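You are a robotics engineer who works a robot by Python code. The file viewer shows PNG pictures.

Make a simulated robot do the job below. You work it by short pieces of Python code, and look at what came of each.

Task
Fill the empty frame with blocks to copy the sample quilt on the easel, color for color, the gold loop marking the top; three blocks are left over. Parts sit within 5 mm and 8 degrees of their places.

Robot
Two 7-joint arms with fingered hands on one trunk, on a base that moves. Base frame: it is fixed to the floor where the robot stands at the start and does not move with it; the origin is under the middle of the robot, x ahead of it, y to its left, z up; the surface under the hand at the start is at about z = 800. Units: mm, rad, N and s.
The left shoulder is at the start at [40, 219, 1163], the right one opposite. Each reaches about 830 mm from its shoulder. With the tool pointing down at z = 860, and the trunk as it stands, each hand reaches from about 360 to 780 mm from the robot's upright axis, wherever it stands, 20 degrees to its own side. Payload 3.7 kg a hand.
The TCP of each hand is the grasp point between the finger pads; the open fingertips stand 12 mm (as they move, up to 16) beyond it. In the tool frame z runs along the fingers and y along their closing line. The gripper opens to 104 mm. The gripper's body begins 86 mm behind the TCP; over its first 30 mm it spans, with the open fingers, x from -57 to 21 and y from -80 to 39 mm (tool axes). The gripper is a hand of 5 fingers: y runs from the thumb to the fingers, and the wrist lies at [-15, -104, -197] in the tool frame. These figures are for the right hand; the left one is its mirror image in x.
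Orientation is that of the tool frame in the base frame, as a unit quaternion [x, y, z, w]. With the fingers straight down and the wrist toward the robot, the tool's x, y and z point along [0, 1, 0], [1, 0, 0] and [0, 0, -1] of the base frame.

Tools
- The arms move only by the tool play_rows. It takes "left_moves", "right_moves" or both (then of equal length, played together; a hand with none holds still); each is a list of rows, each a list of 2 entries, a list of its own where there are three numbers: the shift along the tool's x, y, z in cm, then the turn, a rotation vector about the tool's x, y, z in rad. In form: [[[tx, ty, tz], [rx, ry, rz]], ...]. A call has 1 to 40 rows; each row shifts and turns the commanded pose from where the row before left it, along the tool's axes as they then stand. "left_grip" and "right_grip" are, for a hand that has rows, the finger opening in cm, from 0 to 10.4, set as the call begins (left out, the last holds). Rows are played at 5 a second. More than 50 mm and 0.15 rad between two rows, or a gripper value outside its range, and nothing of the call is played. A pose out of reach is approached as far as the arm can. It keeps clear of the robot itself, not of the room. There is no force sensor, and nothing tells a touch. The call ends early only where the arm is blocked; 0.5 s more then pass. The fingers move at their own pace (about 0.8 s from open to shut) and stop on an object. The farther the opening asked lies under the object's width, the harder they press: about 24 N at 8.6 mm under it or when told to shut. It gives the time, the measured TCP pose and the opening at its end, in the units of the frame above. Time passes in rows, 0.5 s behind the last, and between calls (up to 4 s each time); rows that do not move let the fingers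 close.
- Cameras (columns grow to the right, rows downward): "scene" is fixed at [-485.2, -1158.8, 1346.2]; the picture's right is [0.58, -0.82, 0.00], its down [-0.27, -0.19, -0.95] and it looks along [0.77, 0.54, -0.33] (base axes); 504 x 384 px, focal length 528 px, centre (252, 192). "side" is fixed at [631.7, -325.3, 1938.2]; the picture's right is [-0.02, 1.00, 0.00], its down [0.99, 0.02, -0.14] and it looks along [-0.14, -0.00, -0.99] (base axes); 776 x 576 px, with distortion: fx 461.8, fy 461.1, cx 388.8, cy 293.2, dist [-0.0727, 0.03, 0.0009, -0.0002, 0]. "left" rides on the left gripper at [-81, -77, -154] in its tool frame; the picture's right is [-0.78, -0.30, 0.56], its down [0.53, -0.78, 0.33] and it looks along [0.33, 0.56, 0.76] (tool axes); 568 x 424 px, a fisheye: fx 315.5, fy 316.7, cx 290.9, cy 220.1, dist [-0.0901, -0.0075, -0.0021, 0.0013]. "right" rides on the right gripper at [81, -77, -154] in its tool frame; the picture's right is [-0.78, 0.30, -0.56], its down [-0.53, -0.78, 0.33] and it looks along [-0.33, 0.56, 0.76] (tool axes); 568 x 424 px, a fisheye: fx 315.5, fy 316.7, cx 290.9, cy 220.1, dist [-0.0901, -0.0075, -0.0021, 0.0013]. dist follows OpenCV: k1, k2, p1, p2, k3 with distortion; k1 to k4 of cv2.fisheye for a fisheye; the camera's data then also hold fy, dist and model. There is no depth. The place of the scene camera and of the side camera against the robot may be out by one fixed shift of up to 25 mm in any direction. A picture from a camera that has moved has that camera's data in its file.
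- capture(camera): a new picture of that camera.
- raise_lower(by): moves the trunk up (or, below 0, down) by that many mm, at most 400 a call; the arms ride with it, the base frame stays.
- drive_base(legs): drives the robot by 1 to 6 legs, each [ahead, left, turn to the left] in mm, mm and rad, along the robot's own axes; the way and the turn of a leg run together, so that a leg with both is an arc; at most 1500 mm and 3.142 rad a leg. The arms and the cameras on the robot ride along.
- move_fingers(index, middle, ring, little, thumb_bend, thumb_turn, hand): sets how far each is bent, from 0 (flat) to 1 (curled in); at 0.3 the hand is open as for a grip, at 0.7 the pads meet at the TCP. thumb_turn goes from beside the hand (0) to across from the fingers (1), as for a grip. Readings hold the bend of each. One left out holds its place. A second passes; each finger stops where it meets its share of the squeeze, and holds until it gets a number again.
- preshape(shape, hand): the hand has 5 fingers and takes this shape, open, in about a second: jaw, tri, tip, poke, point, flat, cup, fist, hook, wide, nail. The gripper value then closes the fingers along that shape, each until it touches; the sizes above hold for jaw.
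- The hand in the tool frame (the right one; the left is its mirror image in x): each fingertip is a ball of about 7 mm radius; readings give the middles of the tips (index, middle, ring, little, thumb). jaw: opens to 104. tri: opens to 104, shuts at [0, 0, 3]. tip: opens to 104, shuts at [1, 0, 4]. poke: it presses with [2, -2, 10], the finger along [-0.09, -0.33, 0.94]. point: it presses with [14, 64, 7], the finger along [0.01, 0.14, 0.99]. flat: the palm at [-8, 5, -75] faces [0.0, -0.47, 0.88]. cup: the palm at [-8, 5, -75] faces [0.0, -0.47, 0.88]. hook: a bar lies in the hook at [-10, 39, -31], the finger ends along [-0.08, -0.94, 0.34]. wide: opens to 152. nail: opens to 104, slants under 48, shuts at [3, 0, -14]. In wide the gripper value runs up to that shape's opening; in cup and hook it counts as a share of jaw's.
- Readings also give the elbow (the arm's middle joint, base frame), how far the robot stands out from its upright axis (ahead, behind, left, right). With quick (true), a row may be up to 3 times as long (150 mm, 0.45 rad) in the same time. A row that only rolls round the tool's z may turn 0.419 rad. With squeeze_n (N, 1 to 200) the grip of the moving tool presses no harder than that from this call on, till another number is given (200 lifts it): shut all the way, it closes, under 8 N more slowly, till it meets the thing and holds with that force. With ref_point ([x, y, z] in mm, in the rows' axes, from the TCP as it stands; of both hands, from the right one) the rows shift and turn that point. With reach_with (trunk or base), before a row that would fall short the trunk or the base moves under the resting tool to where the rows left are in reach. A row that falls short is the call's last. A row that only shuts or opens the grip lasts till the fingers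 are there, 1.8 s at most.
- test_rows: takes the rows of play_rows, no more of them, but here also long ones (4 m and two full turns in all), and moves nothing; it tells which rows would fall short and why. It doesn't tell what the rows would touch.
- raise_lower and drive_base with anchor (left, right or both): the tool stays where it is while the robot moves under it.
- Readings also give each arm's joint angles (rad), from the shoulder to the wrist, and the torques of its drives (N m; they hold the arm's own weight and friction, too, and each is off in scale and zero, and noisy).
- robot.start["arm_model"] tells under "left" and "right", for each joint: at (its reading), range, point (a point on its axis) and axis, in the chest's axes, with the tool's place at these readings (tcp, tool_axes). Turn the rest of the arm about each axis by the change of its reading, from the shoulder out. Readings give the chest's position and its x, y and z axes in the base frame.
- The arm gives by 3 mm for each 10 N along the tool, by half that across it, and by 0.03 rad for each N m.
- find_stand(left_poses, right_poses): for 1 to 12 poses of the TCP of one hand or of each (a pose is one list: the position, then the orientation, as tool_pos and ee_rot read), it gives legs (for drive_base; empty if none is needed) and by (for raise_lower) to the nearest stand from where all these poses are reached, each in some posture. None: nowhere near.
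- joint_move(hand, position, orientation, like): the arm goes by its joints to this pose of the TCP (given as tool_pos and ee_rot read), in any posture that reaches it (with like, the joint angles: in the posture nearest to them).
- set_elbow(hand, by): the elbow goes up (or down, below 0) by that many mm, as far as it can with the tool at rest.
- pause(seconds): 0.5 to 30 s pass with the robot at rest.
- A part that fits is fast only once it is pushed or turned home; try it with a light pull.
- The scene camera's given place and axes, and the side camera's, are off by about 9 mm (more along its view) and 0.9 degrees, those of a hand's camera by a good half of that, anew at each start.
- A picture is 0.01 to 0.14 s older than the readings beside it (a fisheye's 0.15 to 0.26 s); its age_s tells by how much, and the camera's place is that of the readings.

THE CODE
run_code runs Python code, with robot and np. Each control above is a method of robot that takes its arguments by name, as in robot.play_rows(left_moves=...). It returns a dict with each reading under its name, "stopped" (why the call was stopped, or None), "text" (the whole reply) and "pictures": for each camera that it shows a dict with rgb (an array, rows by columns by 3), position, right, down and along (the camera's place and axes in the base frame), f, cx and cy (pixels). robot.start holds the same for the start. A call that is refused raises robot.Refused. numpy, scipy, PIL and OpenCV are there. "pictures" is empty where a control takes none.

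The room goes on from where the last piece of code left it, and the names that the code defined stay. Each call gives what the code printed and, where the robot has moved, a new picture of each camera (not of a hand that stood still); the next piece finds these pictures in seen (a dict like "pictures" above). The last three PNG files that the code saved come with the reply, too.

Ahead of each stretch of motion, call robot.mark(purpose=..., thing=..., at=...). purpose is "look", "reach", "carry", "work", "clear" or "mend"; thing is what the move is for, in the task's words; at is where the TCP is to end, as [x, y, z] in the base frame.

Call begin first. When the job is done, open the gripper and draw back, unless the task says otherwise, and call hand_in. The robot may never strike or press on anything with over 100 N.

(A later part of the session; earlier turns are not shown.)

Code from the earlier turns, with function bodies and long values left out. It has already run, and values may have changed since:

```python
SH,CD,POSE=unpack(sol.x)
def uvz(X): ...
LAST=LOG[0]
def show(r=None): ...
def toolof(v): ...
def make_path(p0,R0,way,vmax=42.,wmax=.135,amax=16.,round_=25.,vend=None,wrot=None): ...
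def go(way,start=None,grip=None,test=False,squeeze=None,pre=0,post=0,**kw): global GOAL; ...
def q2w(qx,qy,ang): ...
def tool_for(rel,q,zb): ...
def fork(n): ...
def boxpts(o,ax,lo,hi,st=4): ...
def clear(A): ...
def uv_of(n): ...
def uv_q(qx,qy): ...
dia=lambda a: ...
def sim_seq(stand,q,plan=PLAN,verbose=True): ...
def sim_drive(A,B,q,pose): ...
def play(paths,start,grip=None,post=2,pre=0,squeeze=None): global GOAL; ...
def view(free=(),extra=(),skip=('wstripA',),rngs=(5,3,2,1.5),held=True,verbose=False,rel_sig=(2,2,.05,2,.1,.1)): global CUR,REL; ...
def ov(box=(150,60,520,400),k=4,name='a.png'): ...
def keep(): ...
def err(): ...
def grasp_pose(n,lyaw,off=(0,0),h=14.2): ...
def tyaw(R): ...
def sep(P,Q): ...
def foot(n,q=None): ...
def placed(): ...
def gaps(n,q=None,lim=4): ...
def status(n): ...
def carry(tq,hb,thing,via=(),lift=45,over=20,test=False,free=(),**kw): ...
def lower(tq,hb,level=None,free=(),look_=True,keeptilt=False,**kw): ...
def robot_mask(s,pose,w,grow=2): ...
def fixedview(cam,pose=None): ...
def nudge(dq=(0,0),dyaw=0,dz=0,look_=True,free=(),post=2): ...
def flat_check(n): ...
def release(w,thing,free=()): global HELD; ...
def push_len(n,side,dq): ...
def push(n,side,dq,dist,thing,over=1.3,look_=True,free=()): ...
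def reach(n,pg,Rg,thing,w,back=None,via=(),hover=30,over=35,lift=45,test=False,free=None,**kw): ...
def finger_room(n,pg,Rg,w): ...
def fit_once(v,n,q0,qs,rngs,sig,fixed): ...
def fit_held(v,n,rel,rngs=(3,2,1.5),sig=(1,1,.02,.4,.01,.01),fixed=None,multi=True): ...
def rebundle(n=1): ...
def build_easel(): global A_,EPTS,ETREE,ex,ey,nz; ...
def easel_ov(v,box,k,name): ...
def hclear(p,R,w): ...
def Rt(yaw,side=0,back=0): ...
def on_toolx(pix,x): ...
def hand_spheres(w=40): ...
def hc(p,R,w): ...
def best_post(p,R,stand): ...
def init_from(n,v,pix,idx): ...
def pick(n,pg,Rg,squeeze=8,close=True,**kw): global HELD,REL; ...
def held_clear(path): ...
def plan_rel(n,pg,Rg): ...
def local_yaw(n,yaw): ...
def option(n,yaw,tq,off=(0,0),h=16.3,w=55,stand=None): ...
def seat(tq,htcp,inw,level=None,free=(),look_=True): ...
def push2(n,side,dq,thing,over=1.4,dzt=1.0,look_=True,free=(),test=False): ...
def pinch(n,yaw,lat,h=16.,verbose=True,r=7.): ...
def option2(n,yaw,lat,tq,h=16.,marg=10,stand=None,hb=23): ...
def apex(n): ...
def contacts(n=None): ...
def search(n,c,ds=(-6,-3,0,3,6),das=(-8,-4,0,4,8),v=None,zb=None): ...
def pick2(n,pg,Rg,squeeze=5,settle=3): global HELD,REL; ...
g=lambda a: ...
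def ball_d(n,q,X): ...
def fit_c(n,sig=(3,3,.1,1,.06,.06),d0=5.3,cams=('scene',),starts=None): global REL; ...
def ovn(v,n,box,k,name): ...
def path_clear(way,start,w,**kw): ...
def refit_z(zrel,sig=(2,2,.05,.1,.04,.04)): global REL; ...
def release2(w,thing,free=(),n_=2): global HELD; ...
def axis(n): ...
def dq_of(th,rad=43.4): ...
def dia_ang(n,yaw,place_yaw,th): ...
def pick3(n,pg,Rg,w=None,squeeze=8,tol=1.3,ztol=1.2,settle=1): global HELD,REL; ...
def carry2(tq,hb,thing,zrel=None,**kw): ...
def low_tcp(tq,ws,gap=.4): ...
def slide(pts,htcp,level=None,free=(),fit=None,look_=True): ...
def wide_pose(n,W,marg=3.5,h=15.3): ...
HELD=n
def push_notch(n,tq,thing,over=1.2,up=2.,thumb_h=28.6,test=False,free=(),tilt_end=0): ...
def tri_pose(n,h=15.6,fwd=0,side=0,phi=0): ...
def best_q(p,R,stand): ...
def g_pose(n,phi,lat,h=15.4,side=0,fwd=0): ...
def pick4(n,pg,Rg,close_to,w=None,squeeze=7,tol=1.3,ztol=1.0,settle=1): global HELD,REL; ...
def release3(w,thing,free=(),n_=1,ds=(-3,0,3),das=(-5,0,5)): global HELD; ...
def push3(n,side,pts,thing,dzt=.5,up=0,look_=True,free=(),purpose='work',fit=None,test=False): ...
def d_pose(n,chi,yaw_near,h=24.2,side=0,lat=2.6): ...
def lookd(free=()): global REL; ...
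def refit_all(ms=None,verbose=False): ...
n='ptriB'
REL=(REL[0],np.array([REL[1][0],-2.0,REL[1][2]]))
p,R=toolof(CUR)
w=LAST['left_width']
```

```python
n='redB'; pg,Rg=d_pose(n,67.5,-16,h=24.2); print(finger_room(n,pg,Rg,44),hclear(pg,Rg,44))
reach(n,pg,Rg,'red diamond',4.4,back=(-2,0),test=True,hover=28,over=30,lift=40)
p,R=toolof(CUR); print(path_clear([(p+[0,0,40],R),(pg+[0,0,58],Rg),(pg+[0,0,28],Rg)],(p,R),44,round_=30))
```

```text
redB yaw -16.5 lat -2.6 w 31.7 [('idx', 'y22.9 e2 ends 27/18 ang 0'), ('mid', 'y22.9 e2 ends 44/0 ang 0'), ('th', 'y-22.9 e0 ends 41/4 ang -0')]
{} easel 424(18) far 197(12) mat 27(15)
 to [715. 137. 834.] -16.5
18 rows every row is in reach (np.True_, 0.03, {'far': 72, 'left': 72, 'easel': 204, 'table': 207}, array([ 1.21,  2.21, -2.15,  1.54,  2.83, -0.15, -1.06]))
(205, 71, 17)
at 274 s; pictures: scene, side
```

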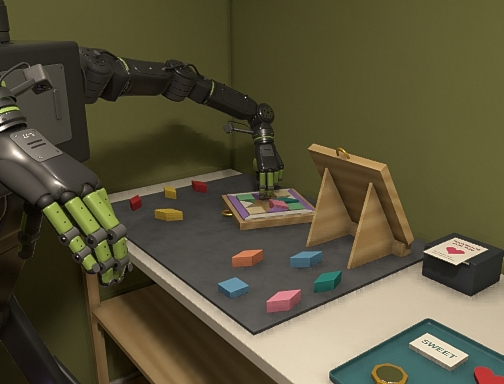

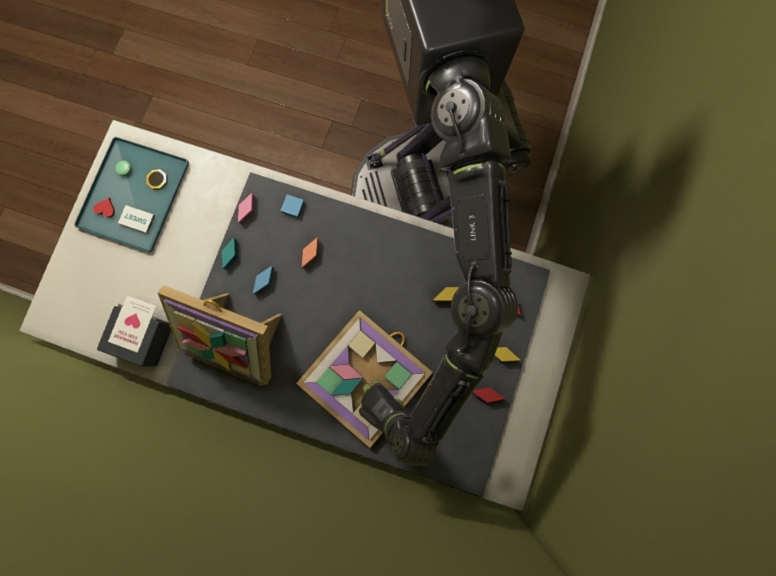

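```python
reach(n,pg,Rg,'red diamond',4.4,back=(-2,0),hover=28,over=30,lift=40); ov((220,190,400,370),6)
```

```text
to [715. 137. 834.] -16.5
t 279.2 stopped None | tcp [724.9 -84.2 862.4] uvz [716.7 137.7 862.4] yaw -16.45 tilt [0.36 0.06] w 42.9
  q [ 1.3   2.24 -2.15  1.53  2.44 -0.18 -0.73] elbow [ 405.  183. 1264.] base [  90. -202.] -56.0 chest z 1222.4 {'far': 196, 'left': 64, 'easel': 424, 'table': 226}
  tips [[-8.6, 29.3, 3.7], [9.0, 28.8, 4.1], [25.0, -6.8, -56.0], [37.1, -8.5, -61.8], [-0.1, -29.8, 2.9]] [0.53, 0.53, 0.95, 0.96, 0.54, 1.0]
   redB moved [-0.29 -0.47] -0.02
 dv [ 0.4  2.  -0.1] [ 0.1 -0.7 -0.9] {'redB': (112, 0.08), 'creamB': (26, 0.24), 'wtriA': (7, 0.23)} n 605
 track err [0.9  1.24 0.17] [ 1.6 -5.9  0.8] tq [-0.51, 0.17, 0.49]
at 279 s; pictures: scene, left, side, a.png
```

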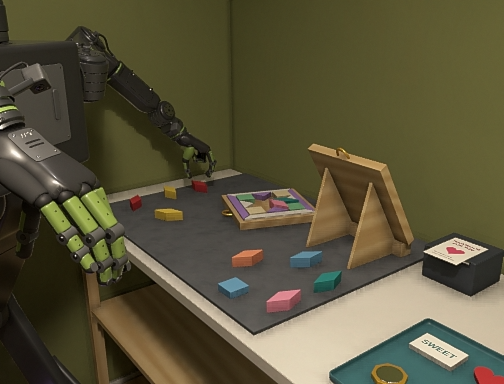

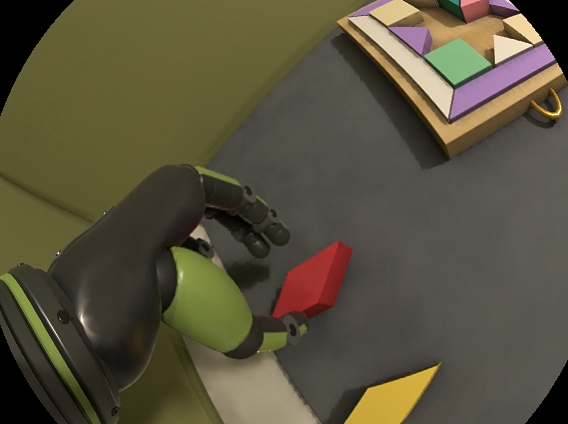

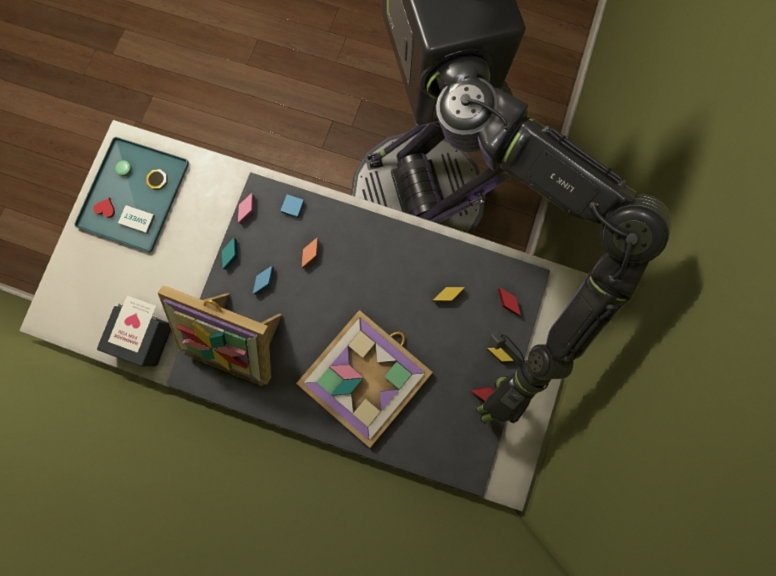

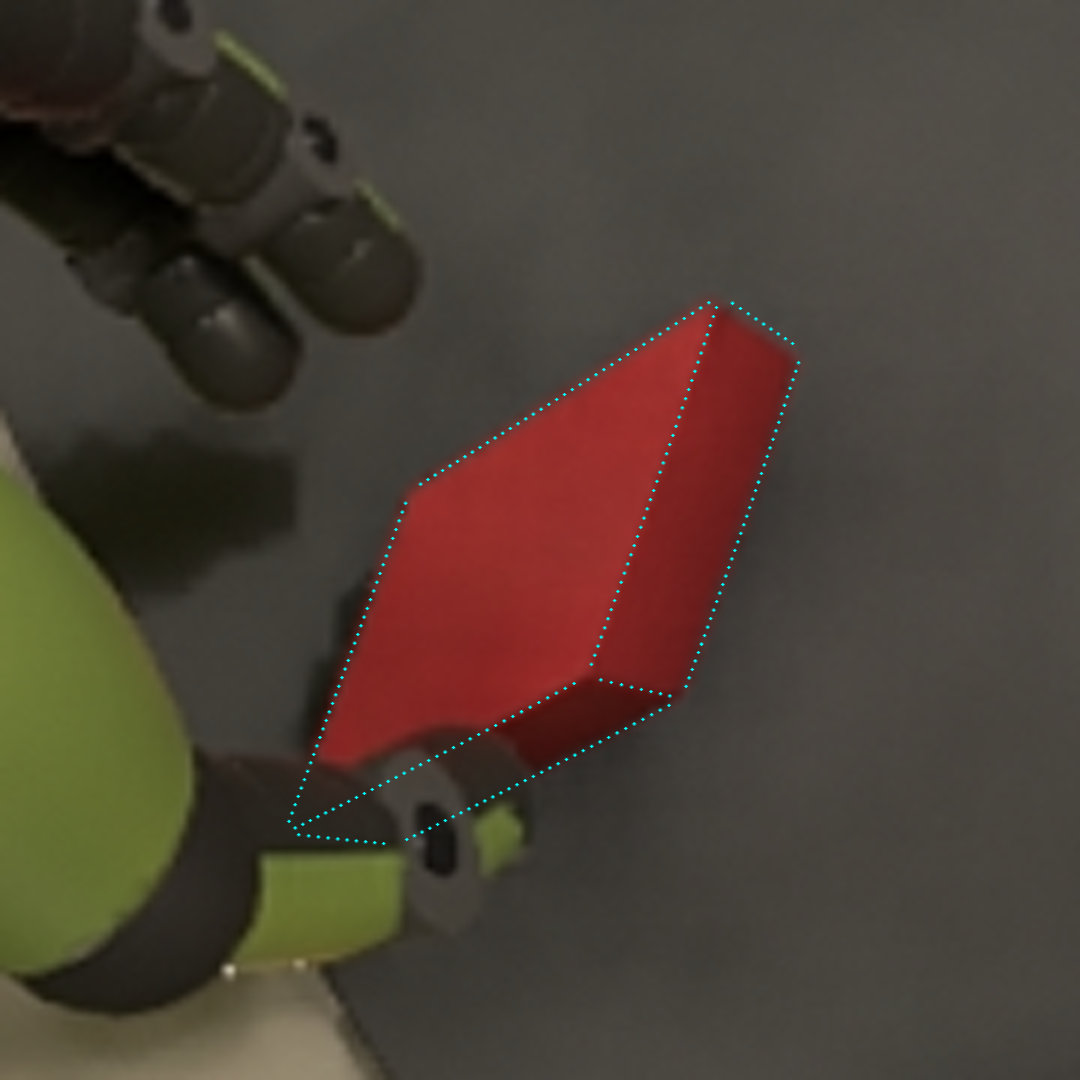

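```python
keep(); pg,Rg=d_pose(n,67.5,-16,h=24.2)
pick4(n,pg,Rg,2.0,squeeze=7,tol=1.1,ztol=1.2); show(); ov((220,190,400,370),6)
```

```text
redB yaw -16.5 lat -2.6 w 31.7 [('idx', 'y22.9 e2 ends 27/18 ang -0'), ('mid', 'y22.9 e2 ends 44/0 ang -0'), ('th', 'y-22.9 e0 ends 41/4 ang 0')]
   redB moved [0.15 0.09] -0.2
 dv [ 0.7  0.1 -0.2] [-0.3 -0.8 -0.4] {'pstripB': (52, 0.24), 'redB': (108, 0.07), 'creamB': (2, 0.28)} n 548
 track err [ 0.34 -1.07  0.3 ] [1.7 3.6 0.3] tq [-0.42, 0.23, 0.6]
 off in tool axes [-0.69  0.88 -0.3 ]
 dv [ 0.9  0.2 -0.4] [-0.3 -0.5 -0.4] {'pstripB': (52, 0.27), 'creamB': (2, 0.28)} n 440
 search 0.69 [0.69, 0.69, 0.69, 0.69, 0.69]
   redB moved [ 0.02 -0.02] -0.03
 dv [ 1.   0.2 -0.4] [-0.3 -0.3 -0.4] {'pstripB': (52, 0.27), 'redB': (83, 0.11), 'creamB': (2, 0.29)} n 523
 track err [ 0.13 -1.18  0.35] [1.8 3.5 0.2] tq [0.14, 0.22, 0.51]
 width 28.3 tips [[-8.7, 20.2, 4.1], [9.5, 21.0, 4.3], [0.7, -22.0, 3.4]] [0.6, 0.6, 0.99, 0.99, 0.59, 1.0] rel [ 3.58 -0.6  24.55]
   ['idx e2 d5.4 ends 27/18 below top 3.1', 'mid e2 d5.6 ends 45/-0 below top 3.3', 'th e0 d5.4 ends 42/3 below top 2.3']
t 282.2 stopped None | tcp [725.  -85.5 834.6] uvz [717.2 136.5 834.6] yaw -16.4 tilt [-0.1  -0.05] w 28.3
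  q [ 1.41  2.21 -2.26  1.48  2.42 -0.18 -0.75] elbow [ 410.  186. 1243.] base [  90. -202.] -56.0 chest z 1222.4 {'far': 197, 'left': 64, 'easel': 424, 'table': 199}
  tips [[-8.7, 20.2, 4.1], [9.5, 21.0, 4.3], [24.4, -7.7, -61.1], [36.0, -6.0, -65.8], [0.7, -22.0, 3.4]] [0.6, 0.6, 0.99, 0.99, 0.59, 1.0]
at 282 s; pictures: scene, left, side, a.png
```

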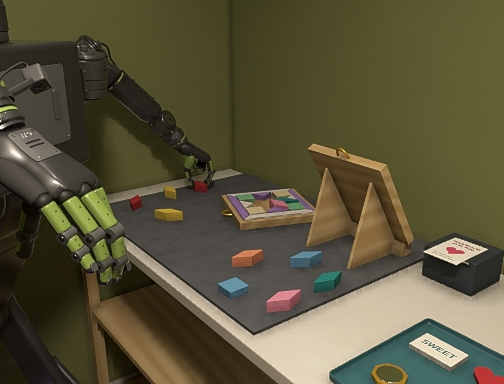

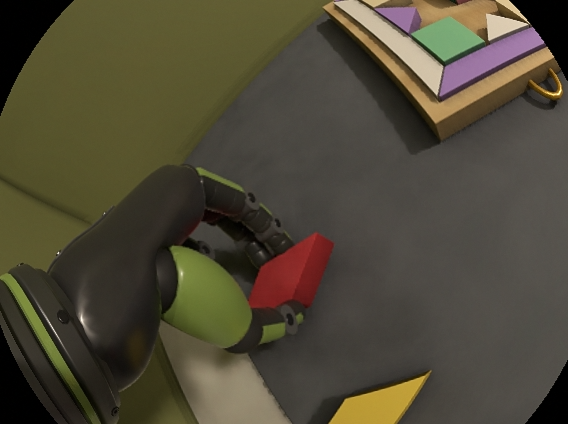

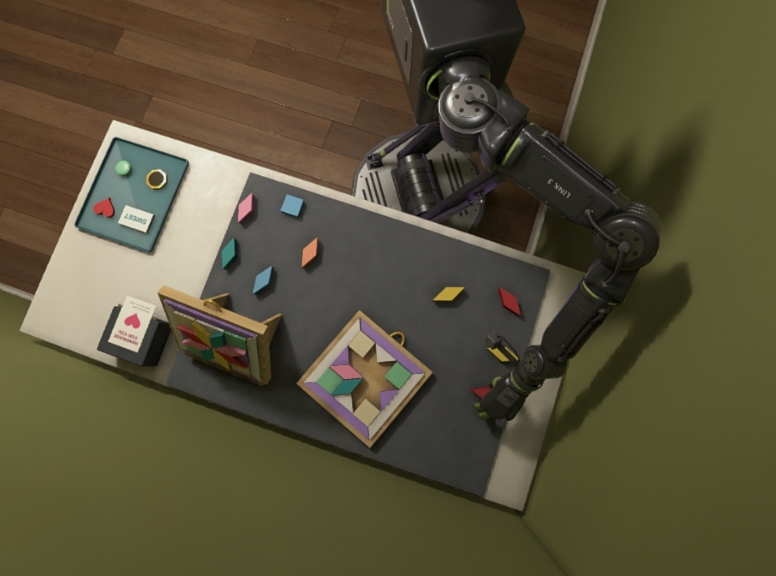

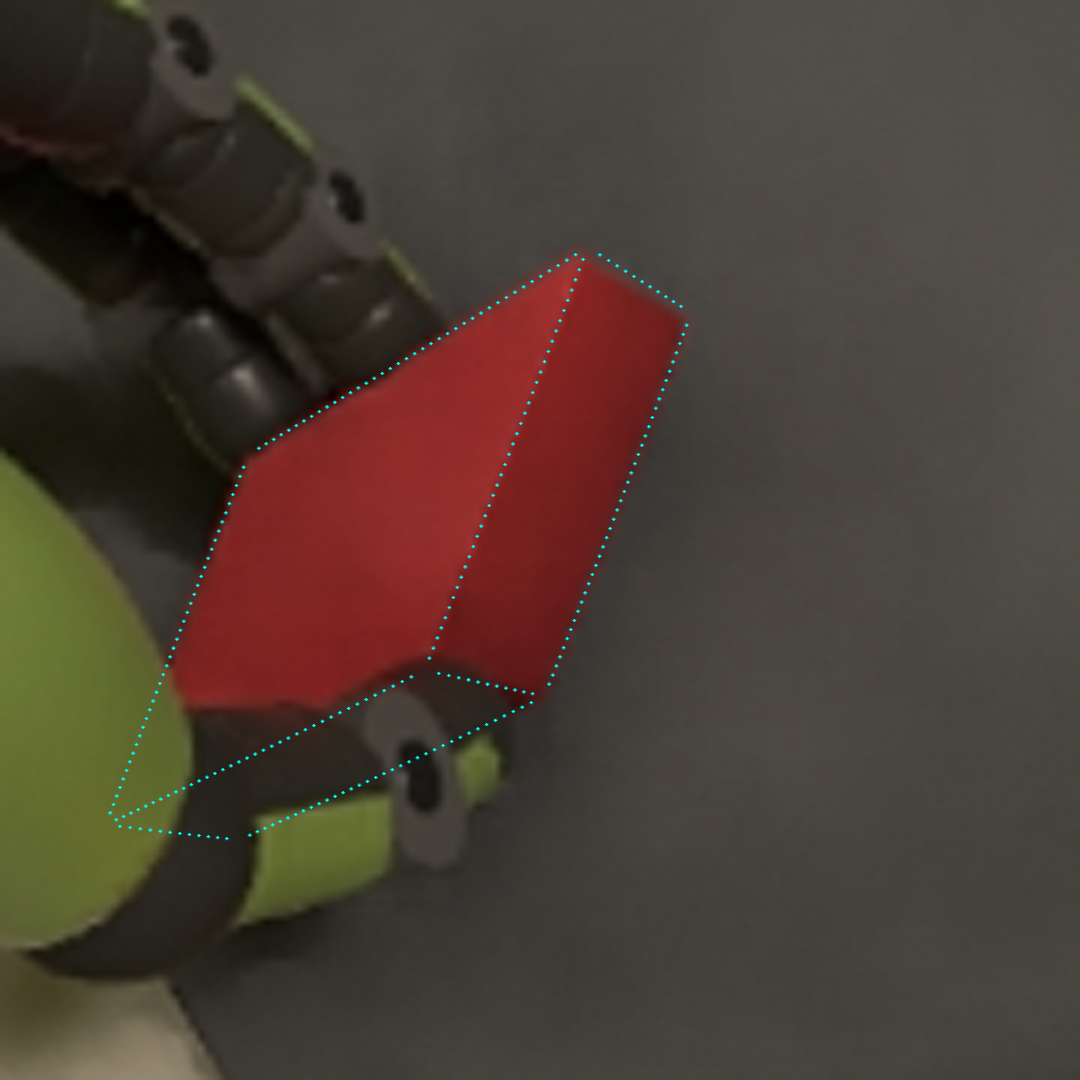

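```python
keep(); REL_PICK=(REL[0].copy(),REL[1].copy()); PICKV=CUR
def carry3(tq,hb,thing,via=(),lift=48,over=12,test=False,free=(),**kw):
    p,R=toolof(CUR); ph,Rh=tool_for(REL,q2w(*tq),SH['z0']+hb)
    way=[(p+[0,0,lift],R)]+list(via)+[(ph+[0,0,over],Rh),(ph,Rh)]; kw=dict(dict(vmax=38,round_=30,amax=10,vend=6),**kw)
    print(' to',uvz(ph).round(),tyaw(Rh),'clear',path_clear(way,(p,R),35,round_=30))
    if test: return go(way,start=(p,R),test=True,**kw)
    robot.mark(purpose='carry',thing=thing,at=[*(ph-[0,0,hb-28]).round()])
    go(way,start=(p,R),post=2,**kw); show(); lookd(free); contacts()
ANG=dia_ang(n,tyaw(toolof(CUR)[1]),-66.7,157.5); print(ANG)
carry3((-34,19.5,ANG),44,'red diamond',test=True)
carry3((-34,19.5,ANG),44,'red diamond'); ov((220,190,400,370),6)
```

```text
337.5
 to [ 737. -175.  878.] -64.8 clear (128, 176, 12)
15 rows every row is in reach (np.True_, 0.32, {'far': 175, 'left': 64, 'easel': 127, 'table': 206}, array([ 0.84,  1.75, -1.48,  1.66,  2.13, -0.35, -0.67]))
 to [ 737. -175.  878.] -64.8 clear (128, 176, 12)
t 286.7 stopped None | tcp [ 650.8 -387.8  876.3] uvz [ 737.3 -174.2  876.3] yaw -64.7 tilt [-0.1  -0.24] w 28.3
  q [ 0.94  1.76 -1.57  1.66  2.12 -0.36 -0.68] elbow [ 536.   93. 1245.] base [  90. -202.] -56.0 chest z 1222.3 {'far': 176, 'left': 156, 'easel': 130, 'table': 235}
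  tips [[-8.7, 20.2, 4.1], [9.5, 21.0, 4.3], [25.6, -3.9, -65.4], [37.1, -4.8, -70.3], [0.7, -22.0, 3.4]] [0.6, 0.6, 1.0, 1.0, 0.59, 1.0]
 dv [ 0.2 -1.1 -0. ] [-0.1  2.5 -0.2] {'greenA': (3, 0.45), 'ptriA': (28, 0.26)} n 766
 held moved xyz [0.57 0.5  0.  ] yaw,tilt deg [0.58 0.41 0.05] score [0.7] n 81 med 0.12 [] sd z,yaw 0.15 0.37
 track err [-0.37 -0.83 -0.93] [-0.2 -1.2  1. ] tq [0.58, 0.38, 0.61]
  redB quilt [-34.11  19.12 -21.87] bottom 43.08 tilt [ 0.34 -0.2 ] {'creamA': -1.61, 'pinkB': 3.11}
  tcp height 67.6
   ['idx e2 d5.7 ends 26/19 below top 3.1', 'mid e2 d6.1 ends 44/1 below top 3.3', 'th e0 d5.0 ends 42/3 below top 2.3']
at 287 s; pictures: scene, left, side, a.png
```

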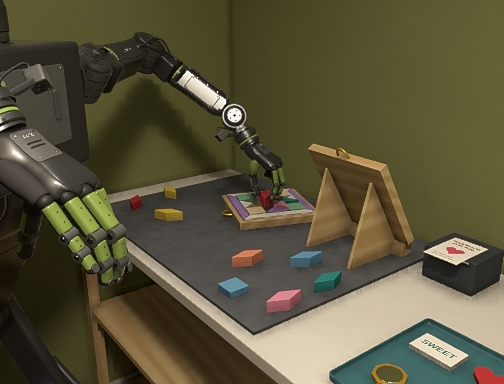

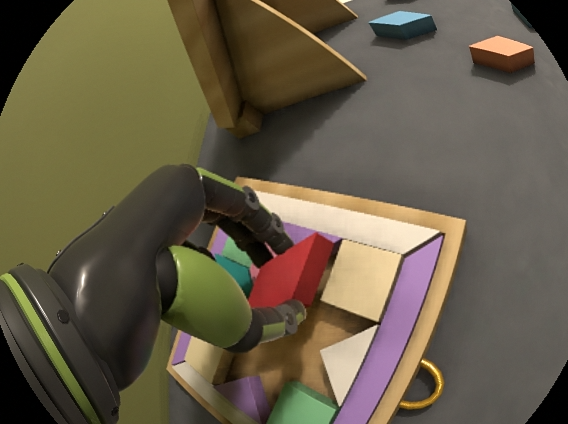

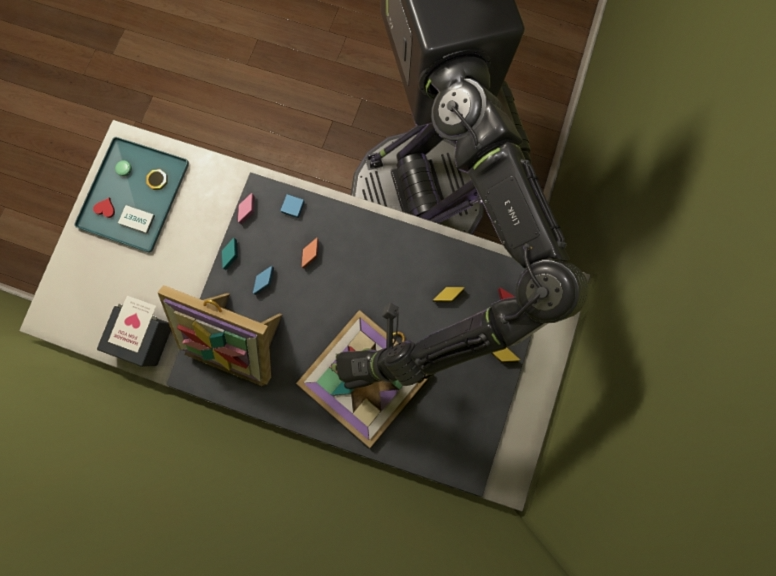

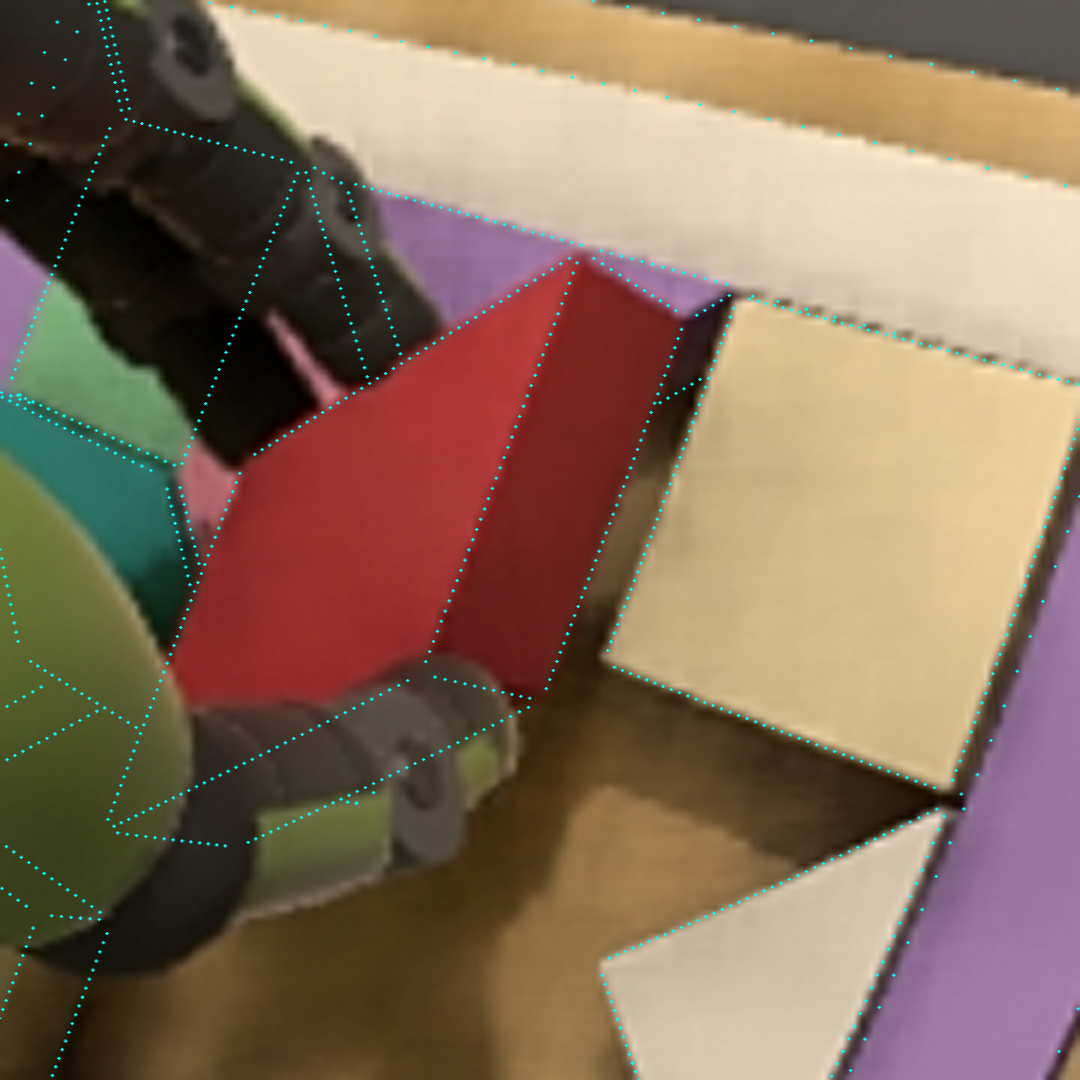

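```python
keep()
def glide(pts,fit=None,free=(),look_=True,amax=3,vmax=6,vend=1.2,round_=1.5,test=False,w=None):
    """pts: (qx,qy,ang,bottom height) of the held block"""
    p,R=toolof(CUR); way=[]
    for q in pts:
        pd,Rd=tool_for(REL,q2w(*q[:3]),SH['z0']+q[3]); way.append((pd,Rd))
        print('  ',q,'tcp',round(pd[2]-SH['z0'],1),gaps(HELD,q2w(*q[:3]),lim=3),{k:x for k,x in finger_room(HELD,pd,Rd,w or LAST['left_width']).items() if x<3})
    path=make_path(p,R,way,amax=amax,vmax=vmax,wmax=.05,round_=round_,vend=vend); print('  rows',len(path))
    if test: return
    play(path,(p,R),post=2)
    if look_:
        for m,q in (fit or {}).items(): fork(m); POSE[m]=q2w(*q)
        lookd(free)
        for m in free: status(m)
low_tcp((-39.8,16,ANG),(28,38))
fork('pinkB')
glide([(-34.5,18.6,ANG,34.5),(-35.5,15.1,ANG,33.3)],free=('pinkB',)); ov((220,190,400,370),6)
```

```text
lowest tcp 50.9 drop 11.2 {'midN/pinkB28': 0.3, 'midN/pinkB38': 0.3}
   (-34.5, 18.6, 337.5, 34.5) tcp 59.1 {'creamA': -1.51, 'pinkB': 2.66} {}
   (-35.5, 15.1, 337.5, 33.3) tcp 57.9 {'creamA': 1.97, 'ptriA': 2.33, 'tealB': 1.66, 'pinkB': -0.85} {}
  rows 6
   pinkB moved [0.7  0.41] 0.97
 dv [0.5 0.1 0.9] [ 0.8  0.5 -0.4] {'pinkB': (3, 0.02)} n 804
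 held moved xyz [-0.16  0.05 -0.  ] yaw,tilt deg [0.15 0.41 0.04] score [0.7] n 81 med 0.13 [] sd z,yaw 0.15 0.35
 track err [0.06 1.55 0.17] [ 0.1 -4.2  2.6] tq [0.33, 0.22, 0.61]
  redB quilt [-34.25  16.12 -22.2 ] bottom 33.48 tilt [ 0.26 -0.37] {'creamA': 1.17, 'ptriA': 3.88, 'tealB': 2.85, 'pinkB': 0.18}
  tcp height 58.0
  pinkB quilt [ -39.77  -16.04 -156.82] bottom 15.17 tilt None {'greenA': 2.09, 'ptriA': 1.98, 'wstripB': 1.91, 'tealB': 1.3}
at 288 s; pictures: scene, left, side, a.png
```

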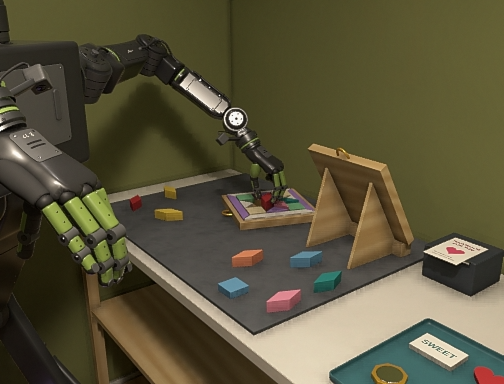

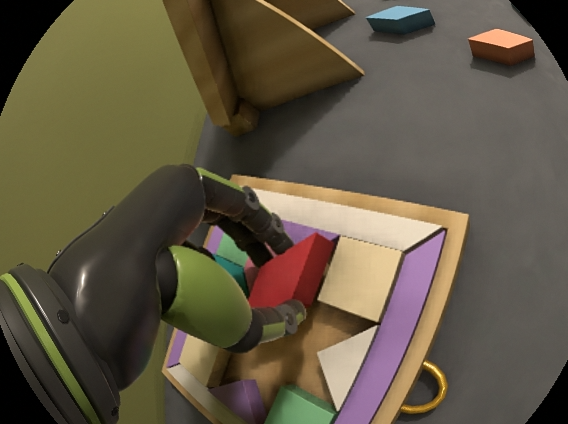

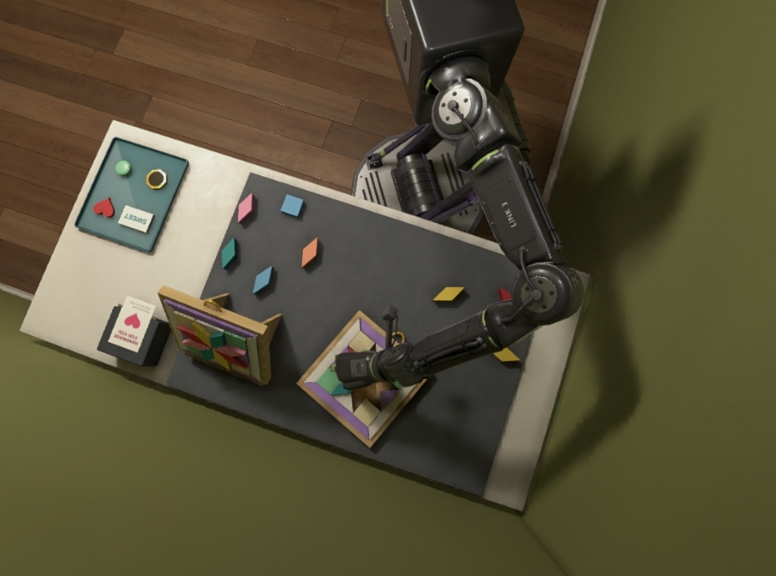

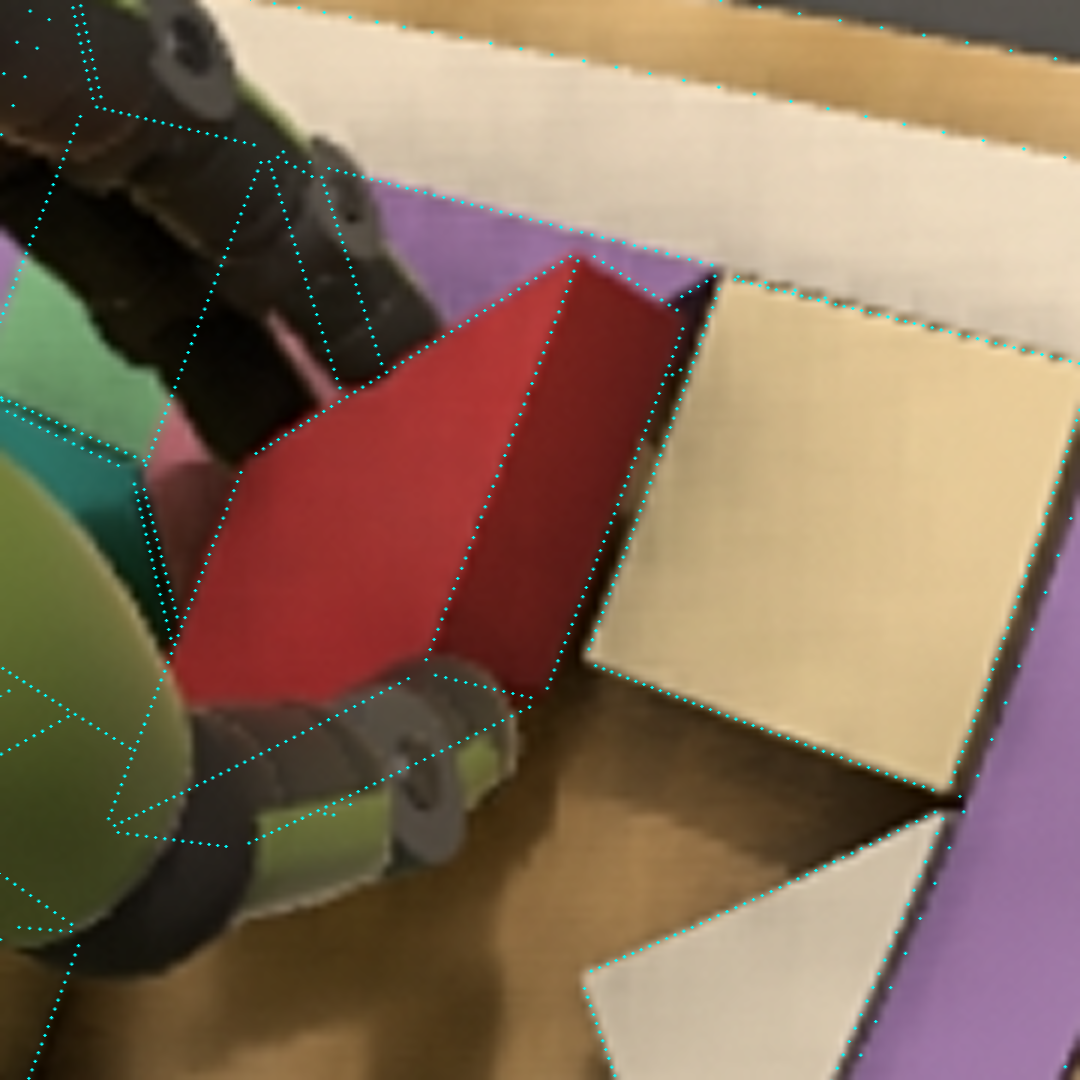

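```python
POSE['pinkB']=q2w(-40.5,-15.9,-157.7); keep()
glide([(-34.8,15.7,ANG,28.3),(-39.9,15.9,ANG,27.4)],vend=1.0); ov((220,190,400,370),6)
```

```text
(-34.8, 15.7, 337.5, 28.3) tcp 52.9 {'creamA': 1.38, 'tealB': 2.26, 'pinkB': -0.1} {'mid/pinkB': 2.9, 'midN/pinkB': 2.5}
   (-39.9, 15.9, 337.5, 27.4) tcp 52.0 {'creamA': 1.12, 'ptriA': -0.22, 'wstripB': 1.47, 'tealB': 2.51, 'pinkB': 0.08} {'mid/pinkB': 2.1, 'midN/pinkB': 1.6}
  rows 6
 dv [ 0.8 -0.4 -0.3] [0.3 1.7 0.2] {'creamA': (98, 0.22), 'pinkB': (6, 0.92)} n 795
 held moved xyz [0.61 0.23 0.01] yaw,tilt deg [-0.62  0.08 -0.78] score [0.75] n 53 med 0.2 [] sd z,yaw 0.15 0.39
 track err [ 0.24 -0.02  0.33] [ 2.8  3.7 -3.3] tq [0.69, 0.37, 0.6]
  redB quilt [-39.21  15.47 -23.3 ] bottom 27.73 tilt [-0.05 -0.62] {'creamA': 1.02, 'ptriA': -0.09, 'wstripB': 2.39, 'tealB': 1.5, 'pinkB': -0.72}
  tcp height 52.3
at 290 s; pictures: scene, left, side, a.png
```

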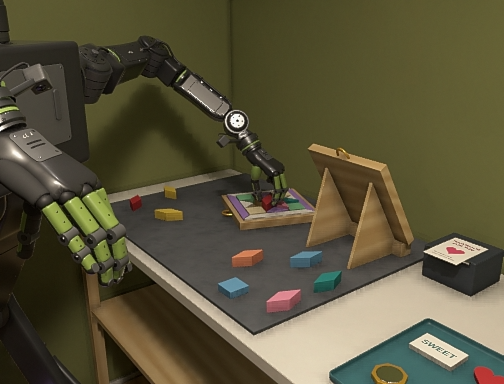

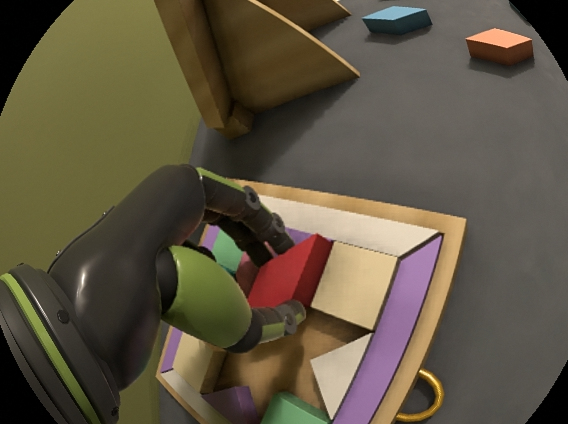

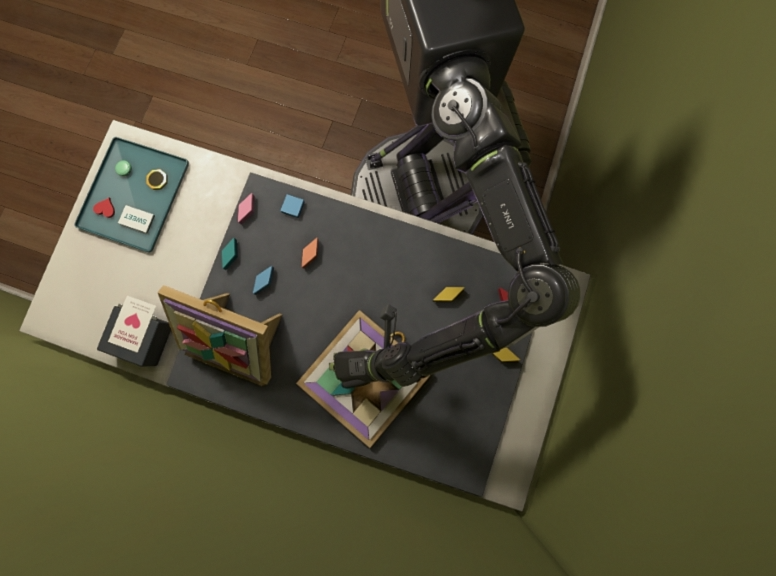

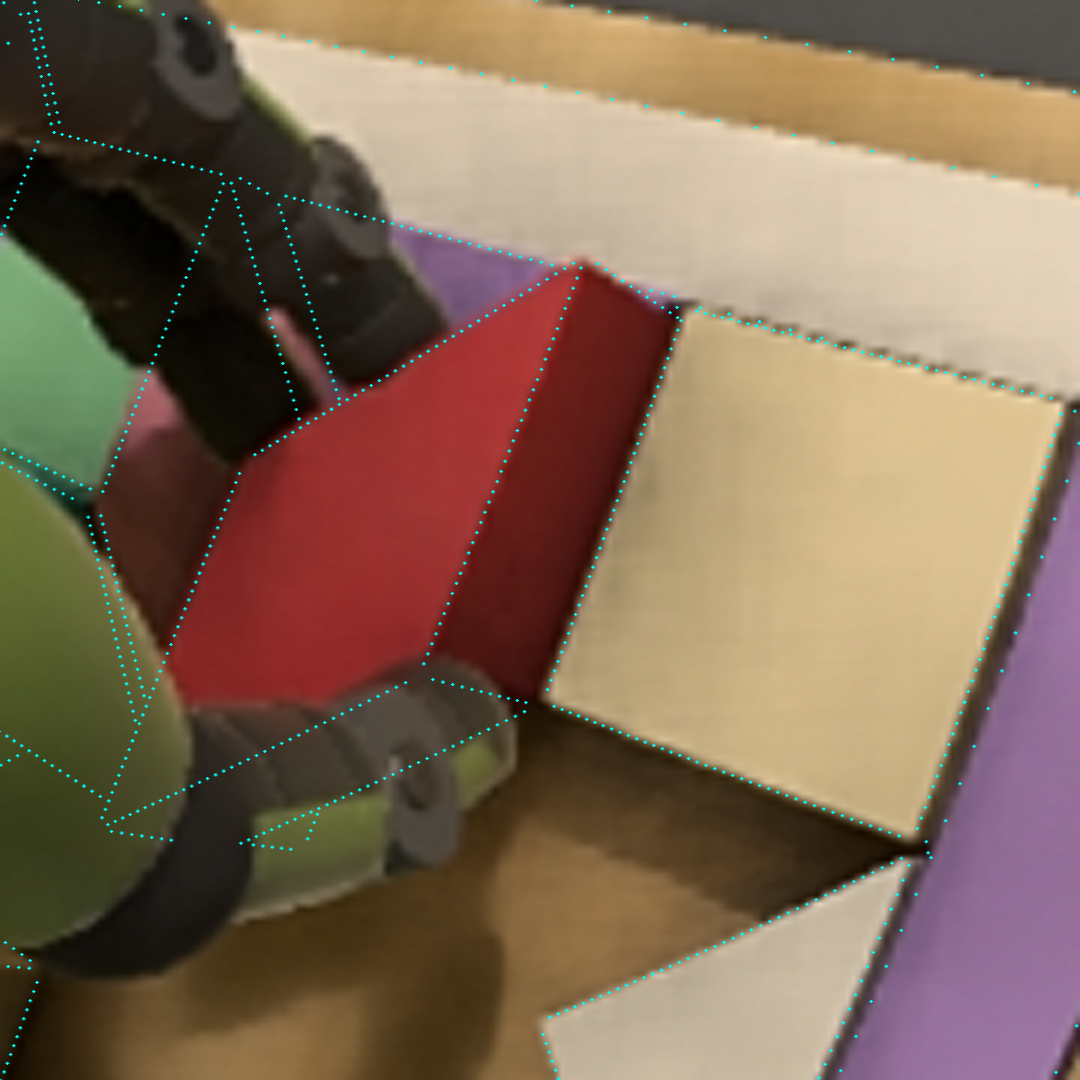

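```python
keep(); print(finger_room(n,*toolof(CUR),38)); release3(3.8,'red diamond',n_=2); ov((220,190,400,370),6)
```

```text
{'mid/pinkB': 2.3, 'midN/pinkB': 1.8}
 dv [ 0.8 -0.4 -0.2] [0.4 1.5 0.2] {'creamA': (98, 0.22), 'ptriA': (24, 0.25), 'tealB': (1, 0.67), 'pinkB': (11, 0.81)} n 796
 search 0.89 [0.87, 0.87, 0.89, 0.89, 0.89]
   redB moved [0.01 0.  ] 0.04
 dv [ 0.8 -0.4 -0.2] [0.4 1.5 0.2] {'creamA': (84, 0.23), 'ptriA': (21, 0.27), 'redB': (60, 0.12), 'tealB': (1, 0.72), 'pinkB': (11, 0.8)} n 840
  redB quilt [-40.59  17.04 -22.46] bottom 15.17 tilt None {'creamA': 0.0, 'ptriA': 0.1, 'wstripB': 0.77, 'tealB': 3.82, 'pinkB': 1.21}
at 292 s; pictures: scene, left, side, a.png
```

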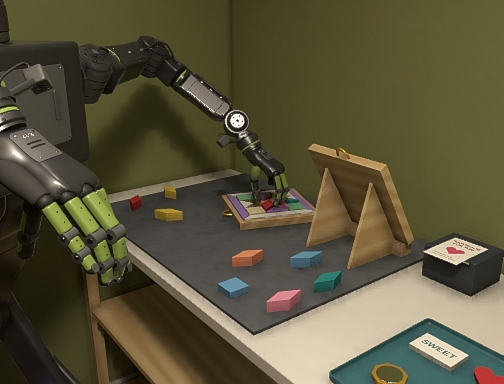

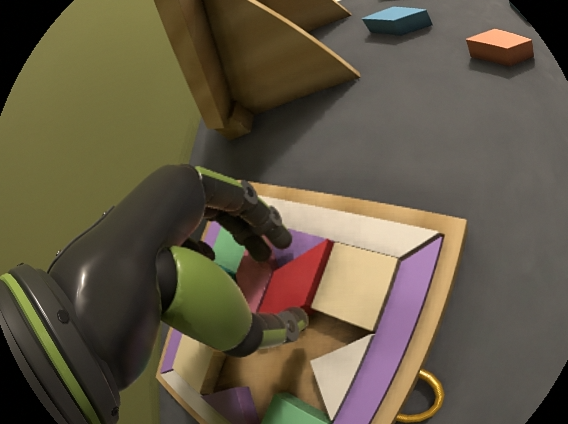

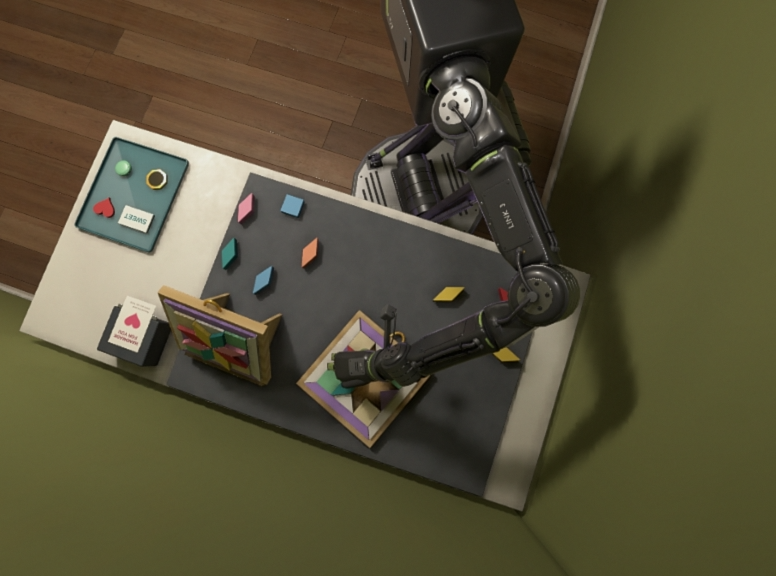

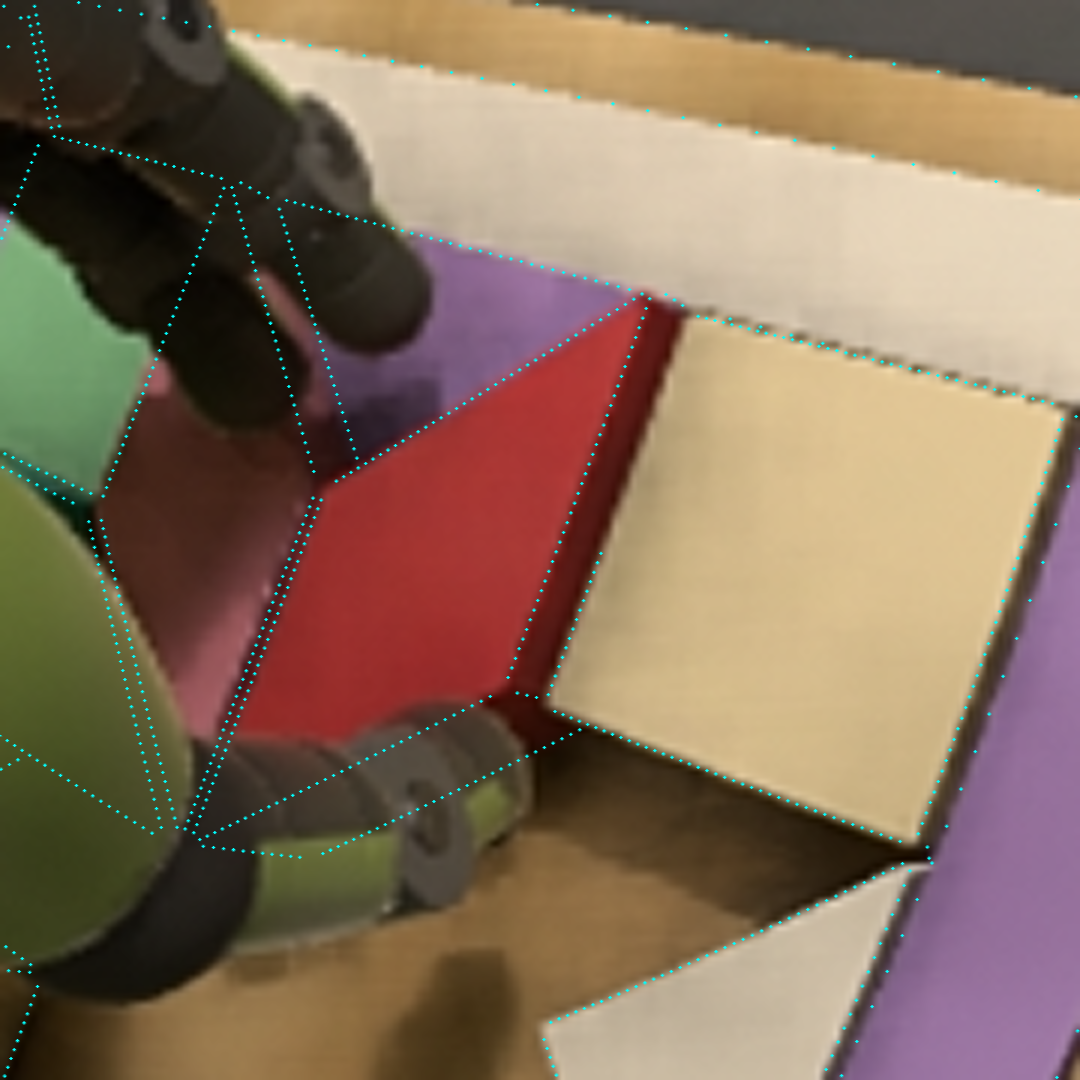

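```python
print(flat_check(n)); fork('creamA'); view(free=['creamA','redB']); status('creamA'); status('redB'); keep()
n='yellowB'; pg,Rg=d_pose(n,67.5,-24,h=24.2); print(finger_room(n,pg,Rg,44),hclear(pg,Rg,44))
reach(n,pg,Rg,'yellow diamond',4.4,test=True,hover=28,over=30,lift=30)
print(finger_room('redB',*toolof(CUR),44))
```

```text
held moved xyz [ 0.74 -0.48 -0.99] yaw,tilt deg [ 0.34  0.03 -0.63] score [0.93, 0.93, 0.93, 0.93, 0.93, 0.93, 0.93] n 65 med 0.08 [] sd z,yaw 0.93 0.61
  redB quilt [-40.5   16.17 -22.12] bottom 14.18 tilt [-0.27 -0.56] {'creamA': 1.1, 'ptriA': -0.55, 'wstripB': 0.77, 'tealB': 3.14, 'pinkB': 0.3}
(np.float64(-0.9907980670769749), np.float64(0.6262665471885579))
   creamA moved [-0.14  0.12] -0.48
   redB moved [-0.02  0.01] 0.0
 dv [ 0.8 -0.4 -0.2] [0.4 1.4 0.1] {'creamA': (99, 0.15), 'ptriA': (21, 0.25), 'redB': (60, 0.11), 'tealB': (1, 0.79), 'pinkB': (11, 0.8)} n 854
  creamA quilt [ -56.07   55.86 -179.81] bottom 15.17 tilt None {'ptriA': 0.73, 'pstripB': 1.18, 'wstripB': 0.88, 'redB': 0.35, 'wtriB': 1.02}
  redB quilt [-40.59  17.07 -22.46] bottom 15.17 tilt None {'creamA': 0.35, 'ptriA': 0.12, 'wstripB': 0.77, 'tealB': 3.84, 'pinkB': 1.24}
   yellowB yaw -23.9 lat -2.6 w 31.7 [('idx', 'y22.9 e2 ends 27/18 ang -0'), ('mid', 'y22.9 e2 ends 44/0 ang -0'), ('th', 'y-22.9 e0 ends 41/4 ang 0')]
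{} easel 483(18) far 301(12) mat 27(15)
 to [613. 144. 834.] -23.9
14 rows every row is in reach (np.False_, 0.03, {'far': 174, 'left': 45, 'easel': 120, 'table': 225}, array([ 1.34,  2.53, -2.22,  1.77,  2.49, -0.23, -1.08]))
{'mid/pinkB': 2.4, 'midN/pinkB': 2.0}
at 292 s; pictures: scene, side
```

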